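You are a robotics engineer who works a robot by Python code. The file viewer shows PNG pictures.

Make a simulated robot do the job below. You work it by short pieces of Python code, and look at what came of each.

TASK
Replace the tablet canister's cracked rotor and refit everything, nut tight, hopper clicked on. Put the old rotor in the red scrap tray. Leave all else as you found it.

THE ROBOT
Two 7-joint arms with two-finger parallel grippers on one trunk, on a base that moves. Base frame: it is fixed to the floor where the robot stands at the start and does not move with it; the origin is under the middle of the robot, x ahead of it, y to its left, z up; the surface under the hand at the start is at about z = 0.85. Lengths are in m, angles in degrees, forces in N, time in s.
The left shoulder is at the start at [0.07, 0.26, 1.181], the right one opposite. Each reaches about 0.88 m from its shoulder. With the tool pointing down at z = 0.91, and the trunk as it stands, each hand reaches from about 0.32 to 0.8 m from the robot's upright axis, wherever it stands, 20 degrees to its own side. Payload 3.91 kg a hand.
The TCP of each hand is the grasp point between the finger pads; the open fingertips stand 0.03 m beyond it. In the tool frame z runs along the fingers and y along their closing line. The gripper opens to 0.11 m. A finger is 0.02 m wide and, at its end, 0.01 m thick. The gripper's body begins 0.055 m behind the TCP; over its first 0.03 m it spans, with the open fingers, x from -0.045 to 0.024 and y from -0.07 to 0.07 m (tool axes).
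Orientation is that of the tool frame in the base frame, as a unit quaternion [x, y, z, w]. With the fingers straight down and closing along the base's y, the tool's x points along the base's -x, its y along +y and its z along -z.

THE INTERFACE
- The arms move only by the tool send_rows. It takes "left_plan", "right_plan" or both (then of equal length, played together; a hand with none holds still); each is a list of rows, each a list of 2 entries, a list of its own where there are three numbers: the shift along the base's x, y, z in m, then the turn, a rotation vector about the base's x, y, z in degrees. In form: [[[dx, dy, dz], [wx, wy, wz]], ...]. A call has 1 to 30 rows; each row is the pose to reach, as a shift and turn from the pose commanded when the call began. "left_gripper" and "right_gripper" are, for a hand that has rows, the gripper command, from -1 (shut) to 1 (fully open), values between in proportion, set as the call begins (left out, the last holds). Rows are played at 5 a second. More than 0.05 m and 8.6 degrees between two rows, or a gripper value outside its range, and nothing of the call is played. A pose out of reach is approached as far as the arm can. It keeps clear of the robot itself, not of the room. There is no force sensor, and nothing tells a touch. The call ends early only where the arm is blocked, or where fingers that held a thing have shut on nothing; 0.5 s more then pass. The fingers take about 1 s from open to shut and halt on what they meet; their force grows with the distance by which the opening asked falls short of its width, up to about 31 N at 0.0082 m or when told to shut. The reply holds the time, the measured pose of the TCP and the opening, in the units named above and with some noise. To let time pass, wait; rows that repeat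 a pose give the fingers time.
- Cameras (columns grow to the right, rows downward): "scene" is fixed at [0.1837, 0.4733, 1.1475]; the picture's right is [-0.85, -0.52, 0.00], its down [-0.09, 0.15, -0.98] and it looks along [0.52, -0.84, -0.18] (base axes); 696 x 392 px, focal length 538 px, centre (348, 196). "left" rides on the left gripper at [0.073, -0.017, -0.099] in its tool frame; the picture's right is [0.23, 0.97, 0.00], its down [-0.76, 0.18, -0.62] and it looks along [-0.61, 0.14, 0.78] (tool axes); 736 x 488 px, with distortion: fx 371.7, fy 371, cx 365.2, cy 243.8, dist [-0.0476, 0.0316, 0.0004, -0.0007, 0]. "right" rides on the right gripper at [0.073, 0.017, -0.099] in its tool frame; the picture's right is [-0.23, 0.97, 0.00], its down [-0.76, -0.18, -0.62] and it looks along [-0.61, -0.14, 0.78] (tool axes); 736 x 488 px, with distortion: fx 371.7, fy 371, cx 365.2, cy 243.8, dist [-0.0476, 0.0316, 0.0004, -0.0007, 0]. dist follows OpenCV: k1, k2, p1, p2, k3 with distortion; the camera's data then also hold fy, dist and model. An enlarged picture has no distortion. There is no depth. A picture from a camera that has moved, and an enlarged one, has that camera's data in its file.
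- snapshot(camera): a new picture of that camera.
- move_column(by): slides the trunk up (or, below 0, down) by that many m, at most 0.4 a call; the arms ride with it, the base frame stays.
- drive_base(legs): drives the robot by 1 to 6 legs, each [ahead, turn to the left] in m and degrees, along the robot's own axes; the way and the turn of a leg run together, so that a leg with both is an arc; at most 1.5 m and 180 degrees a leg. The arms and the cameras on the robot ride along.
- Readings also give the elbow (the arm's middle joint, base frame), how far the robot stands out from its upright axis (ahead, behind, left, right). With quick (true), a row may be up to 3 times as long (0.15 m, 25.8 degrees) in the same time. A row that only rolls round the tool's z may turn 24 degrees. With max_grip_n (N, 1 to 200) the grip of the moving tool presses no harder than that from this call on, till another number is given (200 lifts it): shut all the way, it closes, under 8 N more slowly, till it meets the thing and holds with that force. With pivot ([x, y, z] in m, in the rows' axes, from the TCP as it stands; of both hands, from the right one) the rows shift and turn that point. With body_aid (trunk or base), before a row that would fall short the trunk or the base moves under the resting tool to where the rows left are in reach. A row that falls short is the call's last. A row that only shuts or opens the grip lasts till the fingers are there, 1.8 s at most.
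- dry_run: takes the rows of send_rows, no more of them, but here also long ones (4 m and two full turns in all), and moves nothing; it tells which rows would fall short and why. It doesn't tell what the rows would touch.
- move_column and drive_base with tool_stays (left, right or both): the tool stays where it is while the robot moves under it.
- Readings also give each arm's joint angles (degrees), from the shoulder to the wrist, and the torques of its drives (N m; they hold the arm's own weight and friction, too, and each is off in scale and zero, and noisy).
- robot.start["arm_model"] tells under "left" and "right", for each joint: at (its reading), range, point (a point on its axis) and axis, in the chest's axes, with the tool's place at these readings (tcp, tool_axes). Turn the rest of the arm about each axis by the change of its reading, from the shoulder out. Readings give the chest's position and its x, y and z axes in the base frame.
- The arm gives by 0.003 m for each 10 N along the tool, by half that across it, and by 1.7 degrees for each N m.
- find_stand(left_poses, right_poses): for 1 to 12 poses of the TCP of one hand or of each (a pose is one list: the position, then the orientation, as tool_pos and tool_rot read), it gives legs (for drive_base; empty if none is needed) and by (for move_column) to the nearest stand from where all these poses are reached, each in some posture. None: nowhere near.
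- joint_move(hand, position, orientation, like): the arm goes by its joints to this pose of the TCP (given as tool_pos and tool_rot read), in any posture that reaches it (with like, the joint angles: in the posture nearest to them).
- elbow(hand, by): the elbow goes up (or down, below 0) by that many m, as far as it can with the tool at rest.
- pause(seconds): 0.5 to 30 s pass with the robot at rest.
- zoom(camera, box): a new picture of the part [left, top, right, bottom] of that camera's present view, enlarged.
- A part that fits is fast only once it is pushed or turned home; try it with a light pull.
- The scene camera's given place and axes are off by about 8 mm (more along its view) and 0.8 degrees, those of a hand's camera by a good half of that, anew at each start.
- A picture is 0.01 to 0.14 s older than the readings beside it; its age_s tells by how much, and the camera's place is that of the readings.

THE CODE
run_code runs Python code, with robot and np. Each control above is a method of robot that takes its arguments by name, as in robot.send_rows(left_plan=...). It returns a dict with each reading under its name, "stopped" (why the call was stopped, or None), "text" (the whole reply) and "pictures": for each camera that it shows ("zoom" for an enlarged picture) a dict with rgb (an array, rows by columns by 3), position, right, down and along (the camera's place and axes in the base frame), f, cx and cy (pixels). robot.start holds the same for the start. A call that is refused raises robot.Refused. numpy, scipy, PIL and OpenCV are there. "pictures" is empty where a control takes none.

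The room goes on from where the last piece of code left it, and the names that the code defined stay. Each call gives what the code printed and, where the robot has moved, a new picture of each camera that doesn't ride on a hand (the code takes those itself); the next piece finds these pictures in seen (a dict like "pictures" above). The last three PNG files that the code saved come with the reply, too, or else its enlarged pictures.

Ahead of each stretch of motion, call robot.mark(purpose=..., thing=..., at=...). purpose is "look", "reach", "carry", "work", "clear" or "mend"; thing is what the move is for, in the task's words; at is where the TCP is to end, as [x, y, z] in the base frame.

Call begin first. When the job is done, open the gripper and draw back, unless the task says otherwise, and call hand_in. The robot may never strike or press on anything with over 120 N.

Request:
begin()

```text
The code runs in /workdir/runs/start0.
t: 0.0
left_tool_pos: [0.5365, 0.0514, 1.0591]
left_tool_rot: [0.0, 1.0, 0.0, -0.001]
left_width: 0.1097
left_joint angles: [114.1, 5.0, -101.3, 84.0, -83.6, 24.9, 168.0]
left_joint torques: [26.39, 3.72, 4.25, -4.18, -0.07, 0.03, 0.25]
left_elbow: [0.4181, 0.2623, 1.331]
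right_tool_pos: [0.503, -0.3624, 1.0851]
right_tool_rot: [0.0, 1.0, 0.0, -0.001]
right_width: 0.1098
right_joint angles: [129.3, 43.7, -119.5, 102.6, -83.6, 26.5, 143.1]
right_joint torques: [24.38, -7.47, 7.27, -3.05, 0.06, 0.03, 0.11]
right_elbow: [0.3037, -0.4996, 1.355]
trunk travel left (down, up): [-0.691, 0.249]
robot x, y, heading: [0.0015, 0.0001, 0.0]
stands out: [0.584, 0.284, 0.33, 0.584]
chest position: [-0.0005, -0.0007, 1.181]
chest axes: [[1.0, 0.0, -0.0002], [0.0, 1.0, 0.0002], [0.0002, -0.0002, 1.0]]
at 0 s; pictures: scene
```

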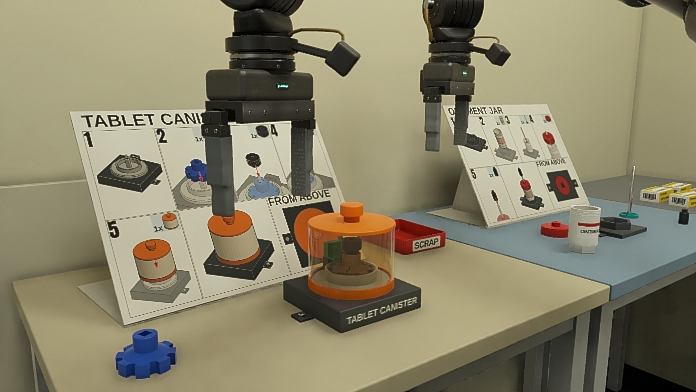

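```python
from PIL import Image
import json
def save(p,name):
    Image.fromarray(p['rgb']).save(name)
r=robot.zoom(camera='scene',box=[60,100,360,330]); print(r['text']); save(r['pictures']['zoom'],'a.png')
r=robot.snapshot(camera='left'); print(r['text']); save(r['pictures']['left'],'b.png'); L0=r['pictures']['left']
r=robot.snapshot(camera='right'); save(r['pictures']['right'],'c.png'); R0=r['pictures']['right']
print({k:v for k,v in L0.items() if k!='rgb'})
print(robot.start.keys()); print(robot.start['arm_model'])
```

```text
1.70 times; it has an f, cx and cy of its own
taken
{'position': array([0.4644, 0.034 , 1.1579]), 'right': array([-0.2268,  0.9739,  0.001 ]), 'down': array([0.7627, 0.177 , 0.6221]), 'along': array([ 0.6056,  0.1419, -0.7829]), 'f': 371.7, 'cx': 365.2, 'cy': 243.8, 'fy': 371.0, 'dist': array([-0.0476,  0.0316,  0.0004, -0.0007,  0.    ]), 'model': 'radial', 'age_s': 0.045}
dict_keys(['stopped', 'text', 't', 'left_tool_pos', 'left_tool_rot', 'left_width', 'left_joint angles', 'left_joint torques', 'left_elbow', 'right_tool_pos', 'right_tool_rot', 'right_width', 'right_joint angles', 'right_joint torques', 'right_elbow', 'trunk travel left (down, up)', 'robot x, y, heading', 'stands out', 'chest position', 'chest axes', 'pictures', 'arm_model'])
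{'left': {'at': [114.12, 4.97, -101.28, 83.98, -83.65, 24.89, 168.01], 'range': [[-66.0, 170.0], [-23.0, 147.0], [-147.0, 147.0], [2.0, 144.0], [-84.0, 84.0], [-115.0, 115.0], [-172.0, 172.0]], 'point': [[0.0698, 0.188, 0.0001], [0.0698, 0.2603, 0.0], [0.173, 0.2702, 0.0463], [0.4187, 0.2628, 0.1497], [0.5047, 0.0453, 0.1395], [0.5365, 0.0521, 0.0692], [0.5365, 0.052, 0.0142]], 'axis': [[0.0, -1.0, 0.0002], [-0.4089, 0.0001, 0.9126], [-0.9092, -0.0867, -0.4073], [0.3855, 0.1948, -0.9019], [-0.8876, -0.1886, -0.4202], [-0.2077, 0.9782, -0.0002], [0.0007, 0.0003, 1.0]], 'slides': [False, False, False, False, False, False, False], 'tcp': [0.5364, 0.052, -0.1208], 'tool_axes': [[-1.0, 0.0, 0.0007], [0.0, 1.0, -0.0003], [-0.0007, -0.0003, -1.0]]}, 'right': {'at': [129.33, 43.74, -119.45, 102.63, -83.65, 26.55, 143.15], 'range': [[-66.0, 170.0], [-23.0, 147.0], [-147.0, 147.0], [2.0, 144.0], [-84.0, 84.0], [-115.0, 115.0], [-172.0, 172.0]], 'point': [[0.0698, -0.1876, 0.0001], [0.0698, -0.26, 0.0001], [0.1332, -0.3384, 0.0521], [0.3053, -0.502, 0.1735], [0.4752, -0.3411, 0.1644], [0.5029, -0.3619, 0.0951], [0.5029, -0.362, 0.0401]], 'axis': [[0.0, -1.0, 0.0002], [0.6339, -0.0001, -0.7734], [0.5588, -0.6913, 0.4581], [-0.289, 0.3554, 0.8889], [0.7153, -0.5369, 0.4473], [0.6004, 0.7997, -0.0001], [0.0002, -0.0003, -1.0]], 'slides': [False, False, False, False, False, False, False], 'tcp': [0.5029, -0.362, -0.0949], 'tool_axes': [[-1.0, 0.0008, -0.0002], [0.0008, 1.0, -0.0003], [0.0002, -0.0003, -1.0]]}}
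at 0 s; pictures: a.png, b.png, c.png
```

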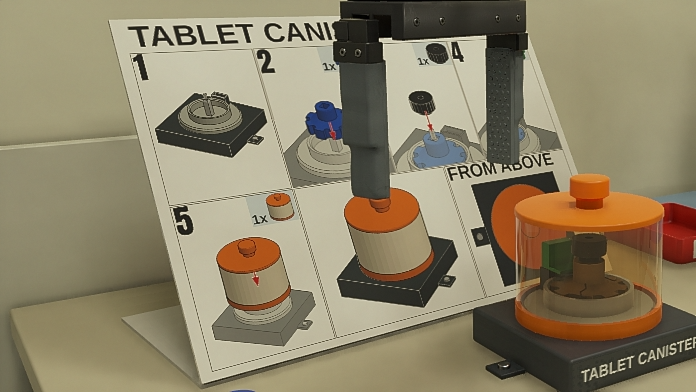

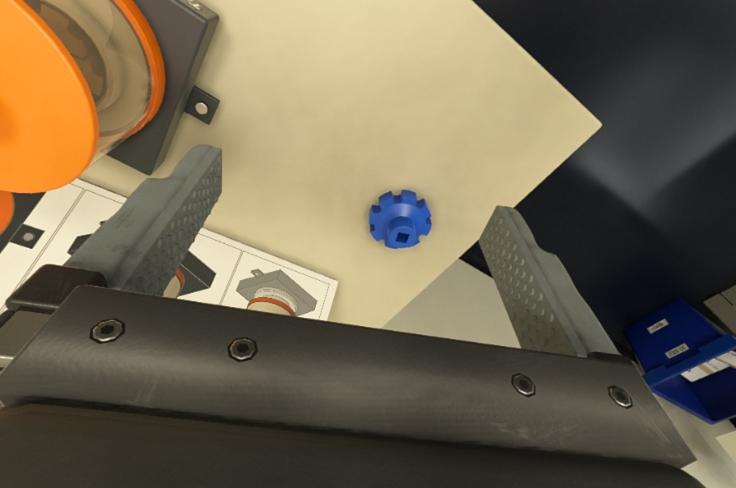

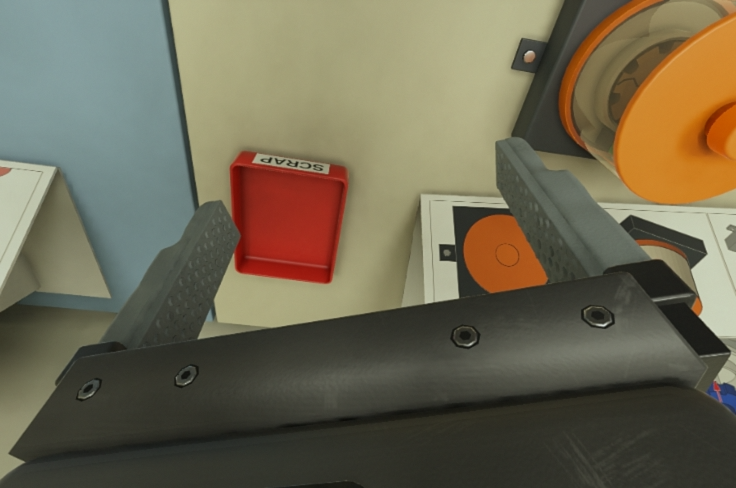

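```python
def Z(cam,box,name=None):
    r=robot.zoom(camera=cam,box=box); p=r['pictures']['zoom']
    if name: save(p,name)
    return p
Z('scene',[290,190,420,310],'a.png')
Z('scene',[150,115,250,215],'b.png')
Z('scene',[225,115,345,215],'c.png');
```

```text
at 0 s; pictures: a.png, b.png, c.png
```

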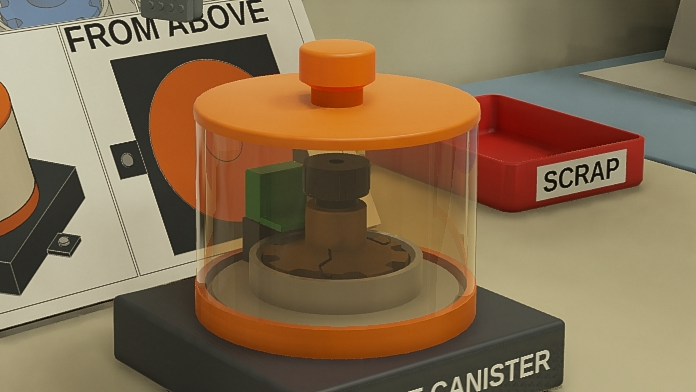

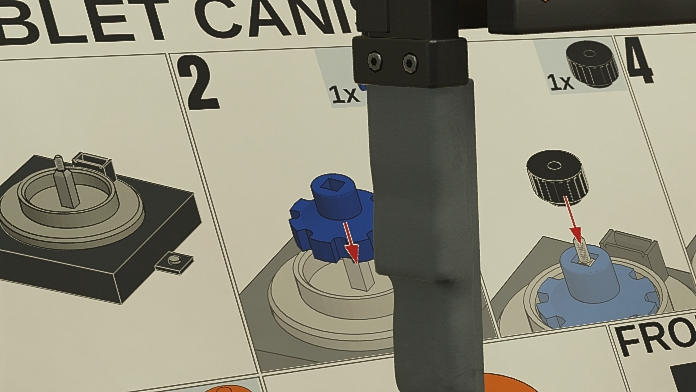

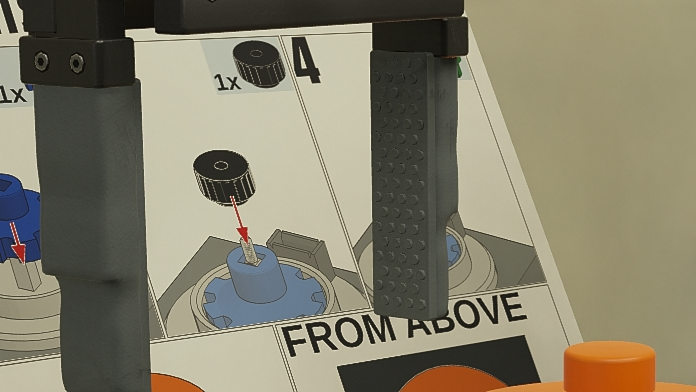

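```python
import cv2
from scipy.spatial.transform import Rotation as Rot
S0=robot.start['pictures']['scene']
print({k:v for k,v in S0.items() if k!='rgb'})
def ray(p,u,v):
    fx=p['f']; fy=p.get('fy',fx)
    if p.get('dist') is not None and np.any(p['dist']):
        K=np.array([[fx,0,p['cx']],[0,fy,p['cy']],[0,0,1]])
        x,y=cv2.undistortPoints(np.array([[[u,v]]],float),K,np.array(p['dist']))[0,0]
    else: x=(u-p['cx'])/fx; y=(v-p['cy'])/fy
    d=np.array(p['along'])+x*np.array(p['right'])+y*np.array(p['down'])
    return np.array(p['position']),d/np.linalg.norm(d)
def onz(p,u,v,z):
    o,d=ray(p,u,v); return o+d*(z-o[2])/d[2]
def proj(p,X):
    X=np.atleast_2d(X)-np.array(p['position'])
    M=np.linalg.inv(np.array([p['right'],p['down'],p['along']]).T)
    c=X@M.T; x=c[:,0]/c[:,2]; y=c[:,1]/c[:,2]
    if p.get('dist') is not None and np.any(p['dist']):
        k1,k2,p1,p2,k3=p['dist']; r2=x*x+y*y; g=1+k1*r2+k2*r2**2+k3*r2**3
        x,y=x*g+2*p1*x*y+p2*(r2+2*x*x), y*g+p1*(r2+2*y*y)+2*p2*x*y
    return np.stack([p['cx']+p['f']*x,p['cy']+p.get('fy',p['f'])*y],1)
def tri(obs):
    A=np.zeros((3,3));b=np.zeros(3);rs=[ray(*o) for o in obs]
    for o,d in rs:
        P=np.eye(3)-np.outer(d,d);A+=P;b+=P@o
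    X=np.linalg.solve(A,b)
    return X,[round(float(np.linalg.norm(np.cross(X-o,d))),4) for o,d in rs]
np.set_printoptions(precision=4,suppress=True)
SZ1=Z('scene',[270,190,440,345],'a.png')
LZ1=Z('left',[0,0,300,200],'b.png')
RZ1=Z('right',[436,0,736,220],'c.png')
for p in (SZ1,LZ1,RZ1): print({k:v for k,v in p.items() if k!='rgb'},p['rgb'].shape)
```

```text
{'position': array([0.1837, 0.4733, 1.1475]), 'right': array([-0.8513, -0.5247,  0.    ]), 'down': array([-0.0943,  0.153 , -0.9837]), 'along': array([ 0.5161, -0.8374, -0.1797]), 'f': 538.5, 'cx': 348.0, 'cy': 196.0, 'age_s': 0.04}
{'position': array([0.1837, 0.4733, 1.1475]), 'right': array([-0.8513, -0.5247,  0.    ]), 'down': array([-0.0943,  0.153 , -0.9837]), 'along': array([ 0.5161, -0.8374, -0.1797]), 'f': 1361.9, 'cx': 330.3, 'cy': 15.2, 'age_s': 0.04} (392, 696, 3)
{'position': array([0.4644, 0.034 , 1.1579]), 'right': array([-0.2268,  0.9739,  0.001 ]), 'down': array([0.7627, 0.177 , 0.6221]), 'along': array([ 0.6056,  0.1419, -0.7829]), 'f': 882.7, 'cx': 885.3, 'cy': 590.8, 'age_s': 0.045} (486, 736, 3)
{'position': array([ 0.4305, -0.3447,  1.1827]), 'right': array([0.2267, 0.974 , 0.001 ]), 'down': array([ 0.761 , -0.1777,  0.624 ]), 'along': array([ 0.6079, -0.1406, -0.7815]), 'f': 802.8, 'cx': -84.3, 'cy': 538.0, 'age_s': 0.043} (486, 736, 3)
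at 0 s; pictures: a.png, b.png, c.png
```

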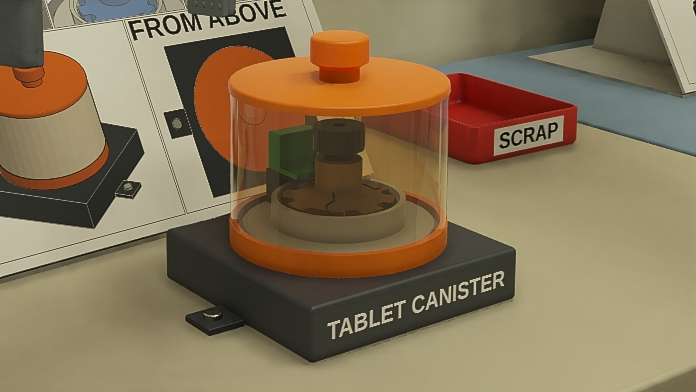

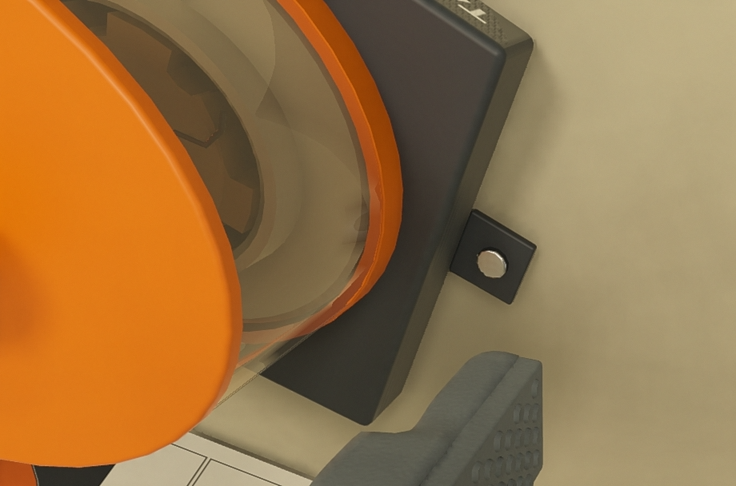

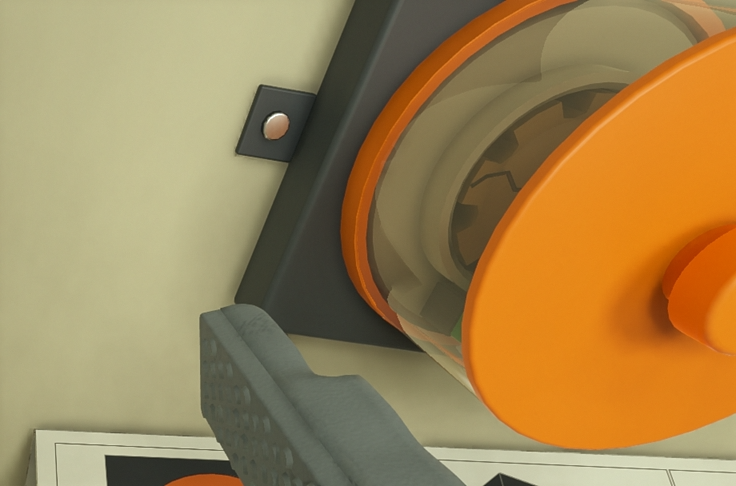

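```python
print('boltL',tri([(SZ1,212,313),(LZ1,492,263)]))
print('corner bot',tri([(SZ1,313,362),(LZ1,533,40)]))
print('corner top',tri([(SZ1,312,312),(LZ1,500,50)]))
print('rear corner top',tri([(SZ1,167,233),(LZ1,370,424)]))
print('rotor hole',tri([(S0,145,334),(L0,402,237)]))
print('boltR',onz(RZ1,276,125,0.856), 'boltL',onz(LZ1,492,263,0.856))
for n,uv in dict(a=(238,153),b=(347,168),c=(333,283),d=(235,272)).items(): print('tray',onz(R0,*uv,0.88))
print('tray corner',tri([(SZ1,577,107),(R0,238,153)]),tri([(SZ1,473,128),(R0,347,168)]))
print('table',onz(L0,601,124,0.85),onz(L0,474,0,0.85),onz(L0,385,326,0.85),onz(S0,13,282,0.85),onz(S0,610,287,0.85),onz(S0,420,383,0.85),onz(R0,168,0,0.85),onz(R0,214,320,0.85))
print('card',onz(S0,124,325,0.85),onz(L0,338,281,0.85),onz(R0,421,194,0.85))
RZ2=Z('right',[600,0,736,220],'a.png')
LZ2=Z('left',[355,180,445,260],'b.png')
SZ2=Z('scene',[100,315,200,390],'c.png')
```

```text
boltL (array([ 0.5879, -0.0681,  0.8659]), [0.0018, 0.0018])
corner bot (array([ 0.5205, -0.057 ,  0.8594]), [0.0, 0.0])
corner top (array([ 0.5205, -0.0573,  0.8853]), [0.0006, 0.0006])
rear corner top (array([ 0.644 , -0.1026,  0.8887]), [0.0022, 0.0022])
rotor hole (array([0.6615, 0.1162, 0.8895]), [0.0044, 0.0044])
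boltR [ 0.5248 -0.2297  0.856 ] boltL [ 0.5904 -0.0725  0.856 ]
tray [ 0.5412 -0.4846  0.88  ]
tray [ 0.5773 -0.3953  0.88  ]
tray [ 0.7134 -0.4478  0.88  ]
tray [ 0.6722 -0.5496  0.88  ]
tray corner (array([ 0.5431, -0.4771,  0.8932]), [0.0067, 0.0067]) (array([ 0.5848, -0.3914,  0.8878]), [0.0106, 0.0106])
table [0.5294 0.2564 0.85  ] [0.4715 0.1146 0.85  ] [0.8287 0.1454 0.85  ] [1.0941 0.0435 0.85  ] [ 0.2576 -0.4442  0.85  ] [ 0.3946 -0.0143  0.85  ] [ 0.4239 -0.4965  0.85  ] [ 0.7732 -0.6386  0.85  ]
card [0.7908 0.0561 0.85  ] [0.763  0.0718 0.85  ] [ 0.638  -0.3332  0.85  ]
at 0 s; pictures: a.png, b.png, c.png
```

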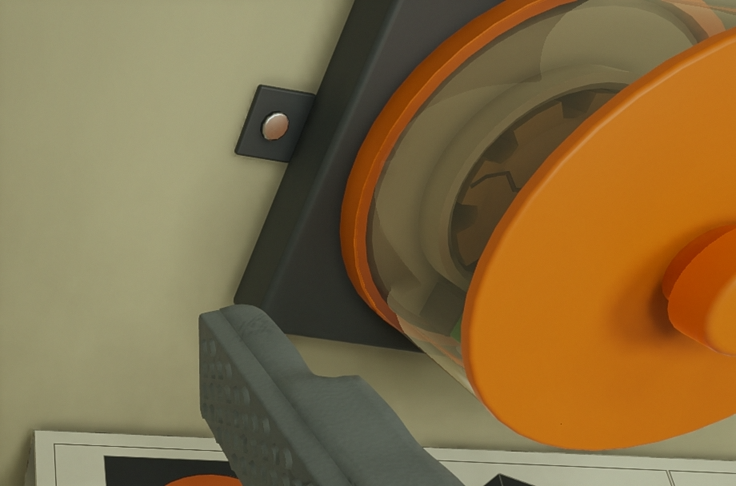

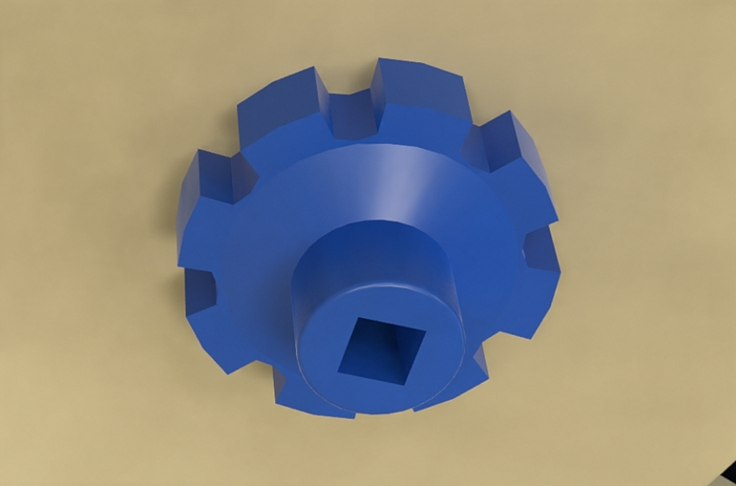

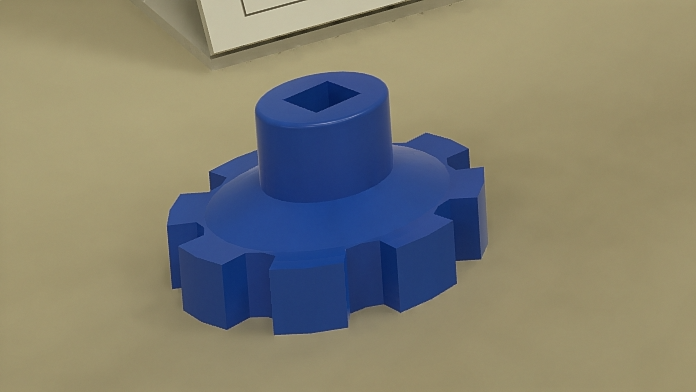

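```python
r=robot.snapshot(camera='right'); print({k:v for k,v in r.items() if k!='pictures'})
print([robot.snapshot(camera='right')['pictures']['right']['position'] for i in range(5)])
p0=np.array(robot.start['right_tool_pos'])
for tgt,yaw in [([0.557,-0.15,1.01],0),([0.557,-0.15,0.95],-22),([0.66,0.116,0.905],0),([0.66,0.116,0.905],30),([0.66,0.116,0.905],70),([0.63,-0.47,0.92],-22),([0.40,-0.36,0.98],0)]:
    r=robot.dry_run(right_plan=[[list(np.array(tgt)-p0),[0,0,yaw]]]); print(tgt,yaw,r['text'])
print(r.keys())
RF1=Z('right',[130,185,270,325],'a.png'); RF2=Z('right',[470,125,610,265],'b.png')
```

```text
{'stopped': None, 'text': 'taken', 'taken': ''}
[array([ 0.4305, -0.3447,  1.1827]), array([ 0.4305, -0.3447,  1.1827]), array([ 0.4305, -0.3447,  1.1827]), array([ 0.4305, -0.3447,  1.1827]), array([ 0.4305, -0.3447,  1.1827])]
[0.557, -0.15, 1.01] 0 every row is in reach
[0.557, -0.15, 0.95] -22 right hand would fall short: row 1 (row 1: joint 5, 7 at its end (1 is at the shoulder); short by 0.089 m and 7.0 degrees; another posture of the arm reaches the last pose; with body_aid the robot looks for a place from which the rows are in reach)
[0.66, 0.116, 0.905] 0 right hand would fall short: row 1 (row 1: the arm would meet the other arm; short by 0.186 m and 0.0 degrees; no clear posture reaches the last pose from here; it does with the base 0.3 m ahead and 0.0 to the left and the trunk moved by -0.3; with body_aid the robot looks for a place from which the rows are in reach)
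[0.66, 0.116, 0.905] 30 right hand would fall short: row 1 (row 1: the arm would meet the other arm; short by 0.181 m and 10.0 degrees; no clear posture reaches the last pose from here; it does with the base 0.2 m ahead and 0.0 to the left and the trunk moved by 0.15; with body_aid the robot looks for a place from which the rows are in reach)
[0.66, 0.116, 0.905] 70 right hand would fall short: row 1 (row 1: the arm would meet the other arm; short by 0.181 m and 24.0 degrees; no clear posture reaches the last pose from here; it does with the base 0.2 m ahead and 0.0 to the left and the trunk moved by 0.15; it does with the tool turned by [28.0, -10.0, 0.0] degrees about the base axes; with body_aid the robot looks for a place from which the rows are in reach)
[0.63, -0.47, 0.92] -22 every row is in reach
[0.4, -0.36, 0.98] 0 every row is in reach
dict_keys(['stopped', 'text', 'every row is in reach', 'pictures'])
at 0 s; pictures: scene, a.png, b.png
```

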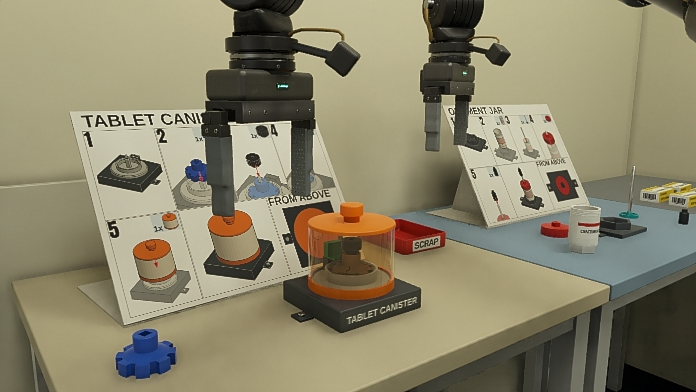

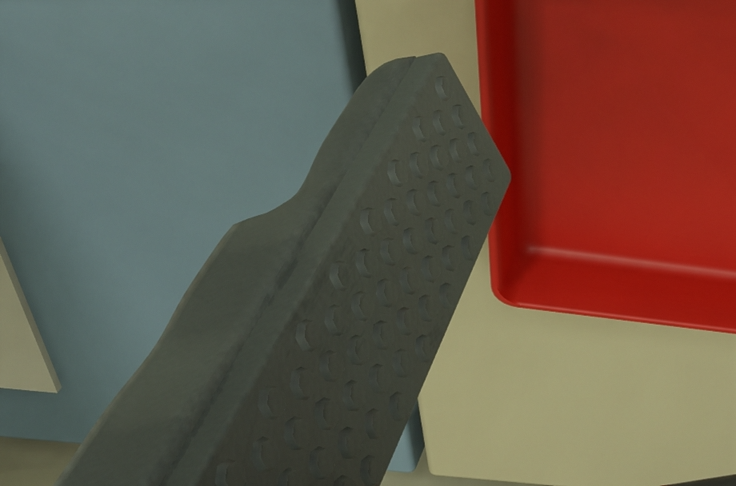

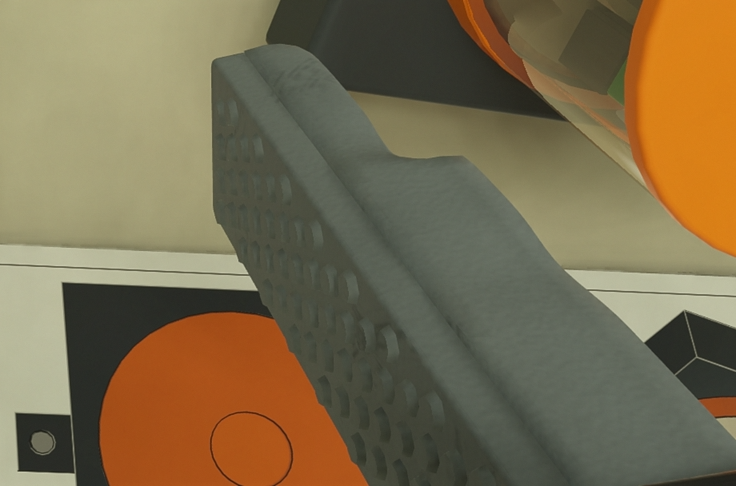

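```python
from scipy.optimize import least_squares
AM=robot.start['arm_model']
def fk(h,q,chest=np.array([0,0,1.181]),all=False):
    m=AM[h]; R=np.eye(3); t=np.zeros(3); pts=[]
    for i in range(7):
        a=np.array(m['axis'][i]);a=a/np.linalg.norm(a);p=np.array(m['point'][i])
        pts.append(R@p+t+chest)
        Ri=Rot.from_rotvec(a*np.radians(q[i]-m['at'][i])).as_matrix(); ti=p-Ri@p
        t=R@ti+t; R=R@Ri
    P=R@np.array(m['tcp'])+t+chest; O=R@np.array(m['tool_axes']).T
    return (P,O,pts) if all else (P,O)
DOWN=Rot.from_quat([0,1,0,0])
def Ry(yaw): return Rot.from_euler('z',yaw,degrees=True)*DOWN
def ik(h,P,R,q0,chest=np.array([0,0,1.181]),w=2e-5):
    lo,hi=np.array(AM[h]['range']).T
    def f(q):
        p,O=fk(h,q,chest)
        return np.r_[p-P,0.2*(Rot.from_matrix(O)*R.inv()).as_rotvec(),w*(q-q0)]
    s=least_squares(f,np.clip(q0,lo+.01,hi-.01),bounds=(lo,hi))
    return s.x,np.linalg.norm(s.fun[:6])
qR=np.array(robot.start['right_joint angles']);qL=np.array(robot.start['left_joint angles'])
for ch in (1.181,1.28,1.38):
    c=np.array([0,0,ch]);print('chest',ch)
    for tgt,yaw in [([0.557,-0.15,1.12],30),([0.557,-0.15,1.01],30),([0.557,-0.15,0.94],30),([0.66,0.116,0.905],50),([0.63,-0.47,0.92],30),([0.40,-0.36,0.98],30)]:
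        q,e=ik('right',np.array(tgt),Ry(yaw),qR,c); print('R',tgt,yaw,q.round(0),round(e,4),fk('right',q,c,True)[2][3])
    for tgt,yaw in [([0.59,-0.16,0.96],-22),([0.66,0.116,0.905],0),([0.557,-0.15,0.94],-22)]:
        q,e=ik('left',np.array(tgt),Ry(yaw),qL,c); print('L',tgt,yaw,q.round(0),round(e,4),fk('left',q,c,True)[2][3])
Pt=np.array(robot.start['right_tool_pos']);Rt=Rot.from_quat(robot.start['right_tool_rot'])
for s,p in ((-1,RF1),(1,RF2)):
    print(proj(p,Pt+Rt.apply([[0.01,s*0.0549,0.03],[-0.01,s*0.0549,0.03]])))
print(Rt.inv().apply(R0['position']-Pt))
```

```text
chest 1.181
R [0.557, -0.15, 1.12] 30 [ 126.   14. -115.   85.  -78.   36.  128.] 0.0 [ 0.3786 -0.322   1.393 ]
R [0.557, -0.15, 1.01] 30 [ 115.   16. -115.   92.  -71.   24.  134.] 0.0 [ 0.4115 -0.3373  1.3271]
R [0.557, -0.15, 0.94] 30 [ 108.   16. -117.   92.  -67.   16.  135.] 0.0 [ 0.4276 -0.337   1.2819]
R [0.66, 0.116, 0.905] 50 [ 101.  -23. -140.   42.  -41.   42.  125.] 0.046 [ 0.4088 -0.0937  1.2201]
R [0.63, -0.47, 0.92] 30 [ 109.   32. -145.   60.  -56.   35.   91.] 0.0 [ 0.3907 -0.4459  1.262 ]
R [0.4, -0.36, 0.98] 30 [ 123.   55. -121.  131.  -76.   11.  132.] 0.0 [ 0.2769 -0.5566  1.2962]
L [0.59, -0.16, 0.96] -22 [ 104.  -23. -116.   49.  -64.   29.  146.] 0.0409 [0.4    0.0868 1.252 ]
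L [0.66, 0.116, 0.905] 0 [  99.   -2. -126.   50.  -67.   30.  144.] 0.0 [0.4453 0.225  1.2246]
L [0.557, -0.15, 0.94] -22 [ 100.  -23. -108.   50.  -73.   20.  143.] 0.0253 [0.4031 0.0853 1.2304]
chest 1.28
R [0.557, -0.15, 1.12] 30 [ 116.   16. -115.   92.  -72.   25.  134.] 0.0 [ 0.4086 -0.3368  1.433 ]
R [0.557, -0.15, 1.01] 30 [ 105.   16. -118.   91.  -65.   14.  135.] 0.0 [ 0.4329 -0.3352  1.3615]
R [0.557, -0.15, 0.94] 30 [  98.   14. -121.   87.  -61.    9.  133.] 0.0 [ 0.4419 -0.3273  1.3133]
R [0.66, 0.116, 0.905] 50 [  89.  -23. -140.   36.  -40.   33.  120.] 0.0544 [ 0.4096 -0.0939  1.248 ]
R [0.63, -0.47, 0.92] 30 [  97.   31. -145.   55.  -47.   32.   94.] 0.0 [ 0.4046 -0.4383  1.2933]
R [0.4, -0.36, 0.98] 30 [ 108.   54. -126.  127.  -67.   -4.  129.] 0.0 [ 0.3045 -0.5525  1.3391]
L [0.59, -0.16, 0.96] -22 [  90.  -23. -109.   42.  -67.   12.  137.] 0.0439 [0.4066 0.0855 1.268 ]
L [0.66, 0.116, 0.905] 0 [  89.   -5. -132.   42.  -58.   29.  145.] 0.0 [0.4447 0.2069 1.2536]
L [0.557, -0.15, 0.94] -22 [  85.  -23. -101.   42.  -74.    3.  134.] 0.0288 [0.4043 0.0844 1.2441]
chest 1.38
R [0.557, -0.15, 1.12] 30 [ 106.   16. -118.   91.  -66.   15.  135.] 0.0 [ 0.4311 -0.3359  1.4682]
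R [0.557, -0.15, 1.01] 30 [  94.   13. -123.   85.  -59.    7.  132.] 0.0 [ 0.444  -0.3223  1.3922]
R [0.557, -0.15, 0.94] 30 [  87.   11. -126.   77.  -54.    5.  129.] 0.0 [ 0.4446 -0.3068  1.3419]
R [0.66, 0.116, 0.905] 50 [ 55. -23. -25.  20. -21. -65.   4.] 0.0559 [ 0.3666 -0.1001  1.2058]
R [0.63, -0.47, 0.92] 30 [  82.   25. -147.   39.  -37.   36.   96.] 0.0 [ 0.4112 -0.4076  1.3044]
R [0.4, -0.36, 0.98] 30 [  94.   51. -130.  118.  -56.  -14.  122.] 0.0 [ 0.3271 -0.539   1.3787]
L [0.59, -0.16, 0.96] -22 [ 55. -23. -35.  30. -54. -68.  71.] 0.0456 [0.3651 0.0962 1.2069]
L [0.66, 0.116, 0.905] 0 [  74.  -12. -147.   19.  -47.   40.  146.] 0.0036 [0.4143 0.1637 1.2533]
L [0.557, -0.15, 0.94] -22 [ 52. -23. -36.  32. -58. -70.  76.] 0.0317 [0.3557 0.0955 1.1923]
[[451.4199  39.7273]
 [524.4834 172.8784]]
[[244.1684  42.9696]
 [243.3478 207.1646]]
[ 0.0727  0.0177 -0.0975]
at 0 s; pictures: none, as the robot has not moved
```

```python
def pose(P,yaw): return list(map(float,P))+list(map(float,Ry(yaw).as_quat()))
r=robot.find_stand(left_poses=[pose([0.59,-0.163,0.96],-22),pose([0.59,-0.163,1.03],-22)],right_poses=[pose([0.66,0.116,0.905],45),pose([0.557,-0.15,0.93],30),pose([0.63,-0.47,0.92],0),pose([0.557,-0.15,1.12],0)])
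print(r['text'])
def ikb(h,P,yaw,bx,by,th,ch=1.181,q0=None):
    Rz=Rot.from_euler('z',th,degrees=True)
    Pl=Rz.inv().apply(np.array(P)-[bx,by,0])
    return ik(h,Pl,Ry(yaw-th),(qR if h=='right' else qL) if q0 is None else q0,np.array([0,0,ch]))
for d in (0.05,0.08,0.11):
    print('d',d)
    for h,P,yaw in [('right',[0.66,0.116,0.905],45),('right',[0.557,-0.15,0.93],30),('right',[0.557,-0.15,1.12],10),('right',[0.63,-0.47,0.92],0),('right',[0.42,-0.37,0.98],0),('left',[0.59,-0.163,0.96],-22),('left',[0.59,-0.163,0.96],-112)]:
        q,e=ikb(h,P,yaw,d,0,0);print(h,P,yaw,q.round(0),round(e,4))
SZ3=Z('scene',[310,222,390,288],'a.png'); Z('scene',[95,140,175,206],'b.png');Z('scene',[380,260,696,392],'c.png');
```

```text
legs: None
by: None
d 0.05
right [0.66, 0.116, 0.905] 45 [ 100.  -23. -126.   45.  -59.   33.  122.] 0.0273
right [0.557, -0.15, 0.93] 30 [ 107.   19. -115.  105.  -67.   11.  144.] 0.0
right [0.557, -0.15, 1.12] 10 [ 127.   19. -108.   99.  -80.   33.  158.] 0.0
right [0.63, -0.47, 0.92] 0 [ 110.   43. -132.   75.  -66.   21.  121.] 0.0
right [0.42, -0.37, 0.98] 0 [ 125.   59. -122.  137.  -77.   11.  164.] 0.0
left [0.59, -0.163, 0.96] -22 [ 102.  -23. -105.   53.  -75.   19.  146.] 0.0271
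left [0.59, -0.163, 0.96] -112 [ 102.  -23. -105.   53.  -75.   19.   56.] 0.027
d 0.08
right [0.66, 0.116, 0.905] 45 [  98.  -23. -117.   46.  -68.   26.  118.] 0.0165
right [0.557, -0.15, 0.93] 30 [ 107.   20. -114.  112.  -68.    9.  150.] 0.0
right [0.557, -0.15, 1.12] 10 [ 128.   21. -105.  107.  -78.   33.  165.] 0.0
right [0.63, -0.47, 0.92] 0 [ 111.   48. -130.   84.  -67.   17.  124.] 0.0
right [0.42, -0.37, 0.98] 0 [ 127.   62. -122.  144.  -77.   11.  168.] 0.0
left [0.59, -0.163, 0.96] -22 [ 101.  -23. -100.   57.  -79.   16.  149.] 0.0194
left [0.59, -0.163, 0.96] -112 [ 101.  -23. -100.   57.  -79.   16.   59.] 0.0194
d 0.11
right [0.66, 0.116, 0.905] 45 [  96.  -23. -109.   47.  -76.   18.  116.] 0.0062
right [0.557, -0.15, 0.93] 30 [ 108.   21. -113.  119.  -68.    7.  156.] 0.0
right [0.557, -0.15, 1.12] 10 [ 129.   23. -104.  115.  -77.   33.  171.] 0.0
right [0.63, -0.47, 0.92] 0 [ 113.   53. -129.   92.  -69.   13.  127.] 0.0
right [0.42, -0.37, 0.98] 0 [ 143.   57. -147.  144.  -63.   12.  166.] 0.0169
left [0.59, -0.163, 0.96] -22 [101. -23. -97.  62. -81.  14. 154.] 0.0133
left [0.59, -0.163, 0.96] -112 [101. -23. -98.  62. -81.  14.  64.] 0.0133
at 0 s; pictures: scene, a.png, b.png, c.png
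```

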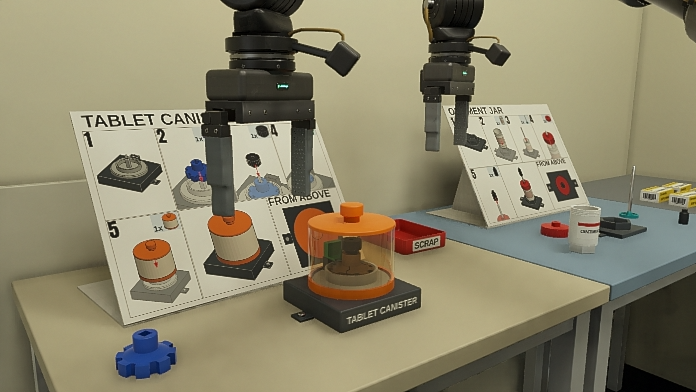

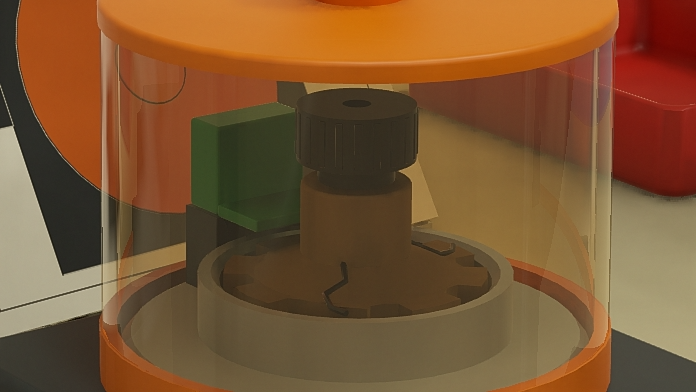

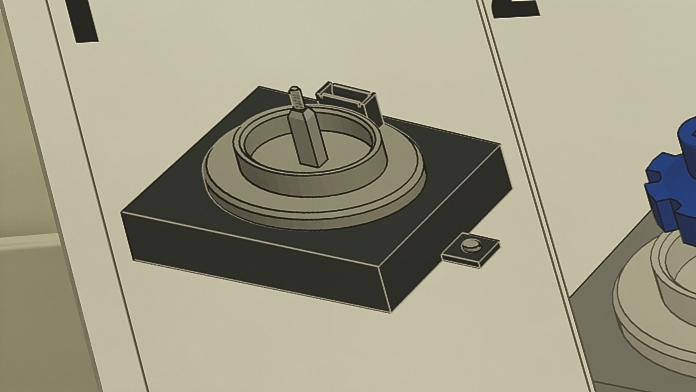

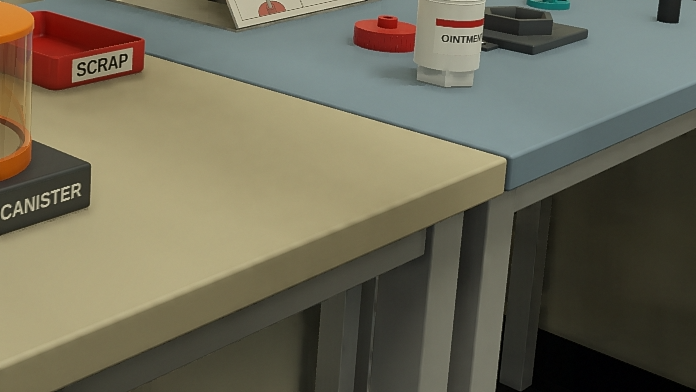

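```python
def Rt_(yaw,tilt=0):
    # tilt about the tool's y; positive swings the fingers toward the camera side (camera ends up on the upper side)
    return Ry(yaw)*Rot.from_euler('y',tilt,degrees=True)
for yaw in (230,250,270):
  for tilt in (15,20,25):
    q0=qR.copy();q0[6]=-70
    q,e=ik('right',np.array([0.66,0.116,0.90]),Rt_(yaw,tilt),q0);print('R',yaw,tilt,Rt_(yaw,tilt).apply([0,0,1]),q.round(0),round(e,4))
for yaw,tilt in ((-112,-15),(-112,-20),(-112,-25),(-22,-25),(-22,-35)):
    q0=qL.copy();q0[6]=168+yaw
    q,e=ik('left',np.array([0.597,-0.166,0.965]),Rt_(yaw,tilt),q0);print('L',yaw,tilt,Rt_(yaw,tilt).apply([0,0,1]),q.round(0),round(e,4))
# lid circle fit
def circ(c,r,n=180):
    a=np.linspace(0,2*np.pi,n,endpoint=False); return np.c_[c[0]+r*np.cos(a),c[1]+r*np.sin(a),np.full(n,c[2])]
def fitcirc(obs,x0,fix=None):
    def f(x):
        res=[]
        for p,pts in obs:
            for u,v in pts:
                X=onz(p,u,v,x[2]);res.append(np.hypot(*(X[:2]-x[:2]))-x[3])
        if fix:
            for i,val in fix.items(): res.append(100*(x[i]-val))
        return res
    s=least_squares(f,x0);return s.x,np.std(s.fun)
lidL=[(62,0),(120,57),(180,142),(226,230),(243,320),(232,375),(198,424),(150,452),(80,467)]
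lidR=[(735,27),(660,65),(580,122),(520,195),(475,270),(462,345),(478,400),(530,438),(600,449),(680,436),(735,415)]
print(fitcirc([(LZ1,lidL),(RZ1,lidR)],[0.557,-0.15,0.98,0.06]))
o,d=ray(SZ1,340,37)
for t in (0.72,0.73,0.74,0.75): print(o+t*d)
```

```text
R 230 15 [ 0.1664  0.1983 -0.9659] [  98.  -23. -135.   39.  -42.   34.  -58.] 0.006
R 230 20 [ 0.2198  0.262  -0.9397] [  96.  -20. -125.   41.  -47.   24.  -65.] 0.0
R 230 25 [ 0.2717  0.3237 -0.9063] [  95.  -14. -117.   49.  -46.   13.  -66.] 0.0
R 250 15 [ 0.0885  0.2432 -0.9659] [  98.  -23. -143.   38.  -30.   43.  -70.] 0.0059
R 250 20 [ 0.117   0.3214 -0.9397] [  96.  -20. -132.   38.  -39.   37.  -80.] 0.0
R 250 25 [ 0.1445  0.3971 -0.9063] [  95.  -15. -123.   44.  -40.   28.  -84.] 0.0
R 270 15 [ 0.      0.2588 -0.9659] [  97.  -23. -147.   35.  -25.   51.  -86.] 0.0102
R 270 20 [ 0.      0.342  -0.9397] [  94.  -23. -145.   30.  -25.   53.  -89.] 0.0001
R 270 25 [ 0.      0.4226 -0.9063] [  94.  -19. -137.   34.  -28.   48.  -94.] 0.0001
L -112 -15 [-0.097  -0.24   -0.9659] [ 107.  -23. -134.   48.  -33.   50.   75.] 0.0176
L -112 -20 [-0.1281 -0.3171 -0.9397] [ 106.  -23. -138.   45.  -24.   54.   80.] 0.0079
L -112 -25 [-0.1583 -0.3918 -0.9063] [ 102.  -23. -133.   39.  -31.   57.   72.] 0.0001
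L -22 -25 [ 0.3918 -0.1583 -0.9063] [ 103.  -22. -110.   57.  -63.    2.  151.] 0.0
L -22 -35 [ 0.5318 -0.2149 -0.8192] [ 102.  -18. -109.   69.  -59.  -13.  157.] 0.0
(array([ 0.5578, -0.1509,  0.9624,  0.0616]), np.float64(0.0016907309768139347))
[ 0.5498 -0.1305  1.0068]
[ 0.5549 -0.1389  1.0048]
[ 0.56   -0.1473  1.0029]
[ 0.5651 -0.1557  1.0009]
at 0 s; pictures: none, as the robot has not moved
```

```python
from scipy.spatial.transform import Slerp
from scipy.ndimage import gaussian_filter1d
CMD={'right':[np.array([0.5029,-0.3622,1.0848]),Ry(0)],'left':[np.array([0.5367,0.0513,1.0592]),Ry(0)]}
LOG=[]; LAST=robot.start
def plan(h,wps,speed=0.16,wspeed=36,blend=0.25):
    P=[CMD[h][0]]+[np.array(w[0],float) for w in wps]; Rs=[CMD[h][1]]
    for w in wps: Rs.append(w[1] if len(w)>1 and w[1] is not None else Rs[-1])
    T=[0]
    for i in range(len(wps)):
        sp=wps[i][2] if len(wps[i])>2 else speed
        T.append(T[-1]+max(np.linalg.norm(P[i+1]-P[i])/sp,np.degrees((Rs[i+1]*Rs[i].inv()).magnitude())/wspeed,0.02))
    dt=0.005; t=np.arange(-blend,T[-1]+blend+dt,dt); tc=np.clip(t,0,T[-1])
    X=np.stack([np.interp(tc,T,np.array(P)[:,k]) for k in range(3)],1)
    Q=Slerp(T,Rot.concatenate(Rs))(tc).as_quat()
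    for i in range(1,len(Q)):
        if Q[i]@Q[i-1]<0: Q[i]*=-1
    X=gaussian_filter1d(X,blend/2/dt,axis=0,mode='nearest',truncate=2);Q=gaussian_filter1d(Q,blend/2/dt,axis=0,mode='nearest',truncate=2)
    n=max(1,int(np.ceil((t[-1]-t[0]-blend)/0.2)))
    i0=int(blend/2/dt); idx=np.round(np.linspace(i0,len(t)-1-i0,n+1)[1:]).astype(int)
    out=[(X[i],Rot.from_quat(Q[i])) for i in idx]; out[-1]=(P[-1],Rs[-1]); return out
def torows(h,poses):
    return [[list(map(float,p-CMD[h][0])),list(map(float,(R*CMD[h][1].inv()).as_rotvec(degrees=True)))] for p,R in poses]
def G(w): return float(np.clip(w/0.055-1,-1,1))
def show(r,h):
    P=np.array(r[h+'_tool_pos']);R=Rot.from_quat(r[h+'_tool_rot'])
    print(h,'t',r['t'],'cmd',CMD[h][0],'err mm',((P-CMD[h][0])*1000).round(1),'rot err',(R*CMD[h][1].inv()).as_rotvec(degrees=True).round(2),'w',r[h+'_width'],'q',r[h+'_joint angles'],'tau',r[h+'_joint torques'],'stopped',r['stopped'])
def send(poses,widths={},quiet=False,**kw):
    global LAST
    n=max(len(v) for v in poses.values())
    poses={h:v+[v[-1]]*(n-len(v)) for h,v in poses.items()}
    assert n<=30,n
    a={h+'_plan':torows(h,v) for h,v in poses.items()}
    for h,w in widths.items():
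        if w is not None: a[h+'_gripper']=G(w)
    r=robot.send_rows(**a,**kw); LAST=r
    for h,v in poses.items():
        CMD[h]=[np.array(v[-1][0]),v[-1][1]]
        if not quiet: show(r,h)
    LOG.append(({h:list(CMD[h]) for h in CMD},{k:v for k,v in r.items() if k!='pictures'}))
    if r['stopped'] or 'short' in r['text']: print(r['text']); raise RuntimeError('stopped or short')
    return r
def go(h,wps,w=None,speed=0.16,wspeed=36,blend=0.25,**kw): return send({h:plan(h,wps,speed,wspeed,blend)},{h:w},**kw)
def dry(h,wps,**k):
    ps=plan(h,wps,**k)
    print(len(ps),robot.dry_run(**{h+'_plan':torows(h,ps)})['text'])
def grip(h,w,**kw): return send({h:[tuple(CMD[h])]},{h:w},**kw)
def snap(h,name=None):
    p=robot.snapshot(camera=h)['pictures'][h]
    if h in CMD: p['cmd']=list(CMD[h]);p['h']=h
    if name: save(p,name)
    return p
def Z(cam,box,name=None):
    p=robot.zoom(camera=cam,box=[int(b) for b in box])['pictures']['zoom']
    if cam in CMD: p['cmd']=list(CMD[cam]);p['h']=cam
    if name: save(p,name)
    return p
for p in (R0,RZ1,RZ2,RF1,RF2): p['cmd']=list(CMD['right']);p['h']='right'
for p in (L0,LZ1,LZ2): p['cmd']=list(CMD['left']);p['h']='left'
RZb=Z('right',[480,15,600,95]); RZc=Z('right',[400,185,560,295]); RZt=Z('right',[200,140,400,290])
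wp=[([0.558,-0.151,1.075],Ry(25))]
dry('right',wp)
robot.mark(purpose='reach',thing='hopper',at=[0.558,-0.151,1.01])
r=go('right',wp,w=0.066); print(r['text'])
R1=snap('right','a.png'); SZ4=Z('scene',[270,130,440,260],'b.png')
```

```text
9 every row is in reach
right t 2.4 cmd [ 0.558 -0.151  1.075] err mm [0.9 1.6 2.3] rot err [-0.16  0.2  -0.04] w 0.066 q [124.5, 13.6, -119.8, 89.2, -70.2, 33.8, 137.5] tau [28.81, 1.16, 6.33, -3.93, 0.1, -0.07, 0.17] stopped None
t: 2.4
left_tool_pos: [0.5367, 0.0514, 1.0589]
left_tool_rot: [0.0, 1.0, 0.0, -0.001]
left_width: 0.1097
left_joint angles: [114.0, 4.9, -101.3, 83.9, -83.6, 24.8, 168.0]
left_joint torques: [26.93, 3.4, 3.99, -4.08, -0.04, 0.05, 0.19]
left_elbow: [0.4183, 0.2617, 1.3299]
right_tool_pos: [0.5589, -0.1494, 1.0773]
right_tool_rot: [-0.216, 0.976, -0.001, -0.002]
right_width: 0.066
right_joint angles: [124.5, 13.6, -119.8, 89.2, -70.2, 33.8, 137.5]
right_joint torques: [28.81, 1.16, 6.33, -3.93, 0.1, -0.07, 0.17]
right_elbow: [0.3852, -0.3236, 1.3825]
right joints allow a turn about the tool's z of: [30.0, -320.0]
trunk travel left (down, up): [-0.691, 0.249]
robot x, y, heading: [0.0015, 0.0001, 0.0]
stands out: [0.61, 0.284, 0.33, 0.399]
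chest position: [-0.0012, -0.0003, 1.1811]
chest axes: [[1.0, 0.0, -0.0002], [0.0, 1.0, -0.0001], [0.0002, 0.0001, 1.0]]
at 2 s; pictures: scene, a.png, b.png
```

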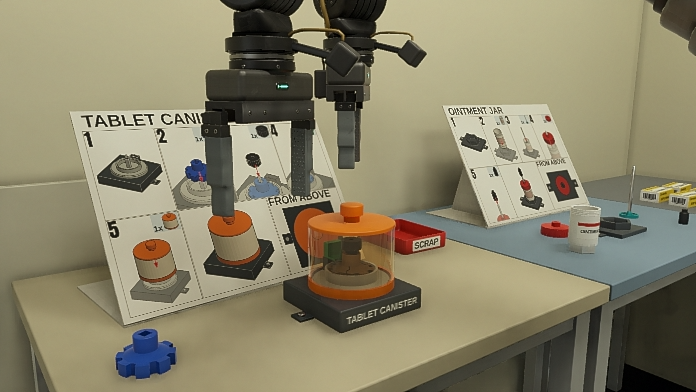

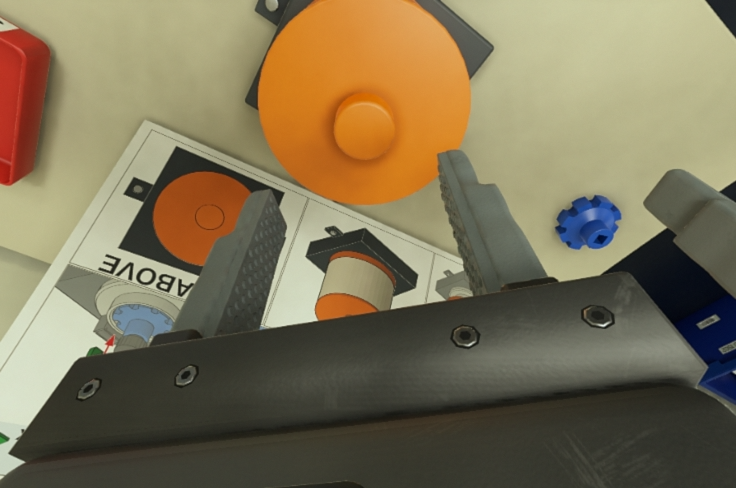

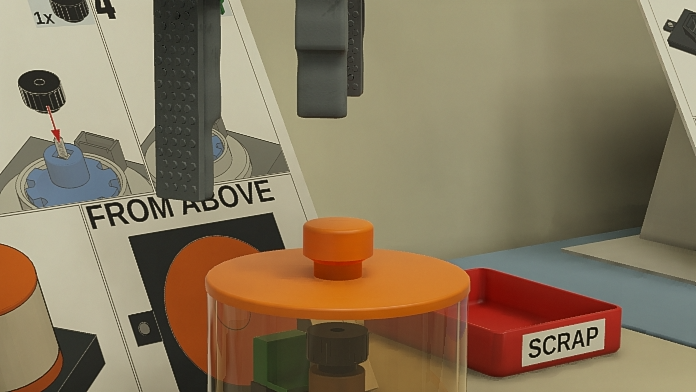

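```python
RF3=Z('right',[215,175,315,255],'a.png'); RF4=Z('right',[410,135,510,215],'b.png')
RZ3=Z('right',[130,0,510,250],'c.png')
CT={'right':np.array([0.073,0.017,-0.099]),'left':np.array([0.073,-0.017,-0.099])}
print(R1['position']-CMD['right'][1].apply(CT['right']), fk('right',LAST['right_joint angles'],np.array(LAST['chest position']))[0])
for p in (RF3,RF4,RZ3): print(p['position'],p['f'],p['cx'],p['cy'])
```

```text
[ 0.5593 -0.1482  1.0754] [ 0.5574 -0.1497  1.0767]
[ 0.486  -0.1636  1.1744] 2237.1 974.5 418.2
[ 0.486  -0.1636  1.1744] 2223.4 -204.2 659.1
[ 0.486  -0.1636  1.1744] 707.4 454.9 474.0
at 2 s; pictures: a.png, b.png, c.png
```

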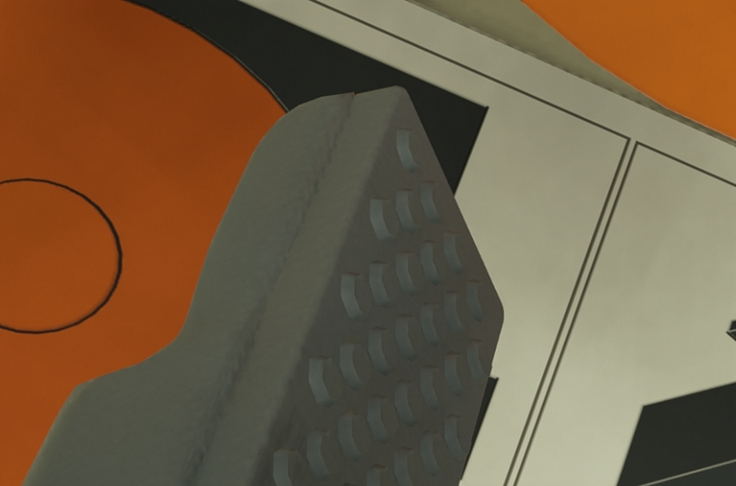

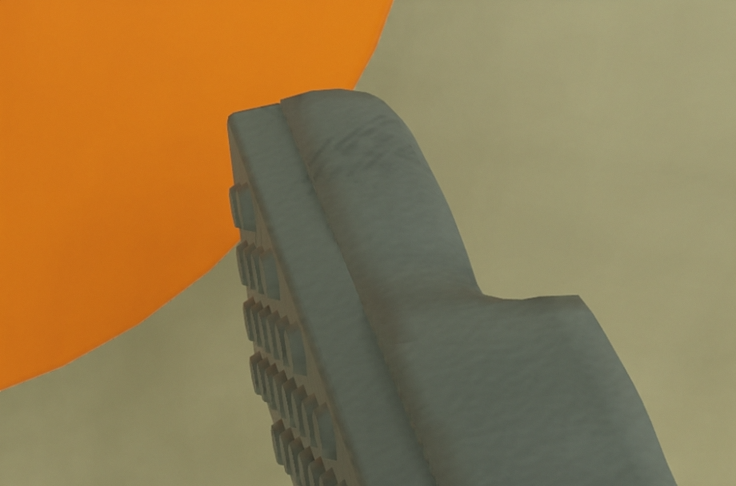

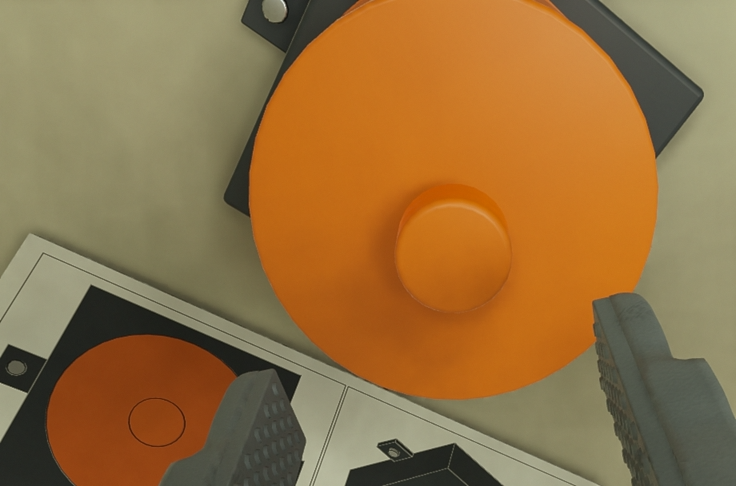

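```python
LF1=Z('left',[125,130,265,270],'a.png'); LF2=Z('left',[460,190,600,330],'b.png')
Image.fromarray(np.vstack([RZb['rgb'],RZc['rgb']])).save('c.png')
```

```text
at 2 s; pictures: a.png, b.png, c.png
```

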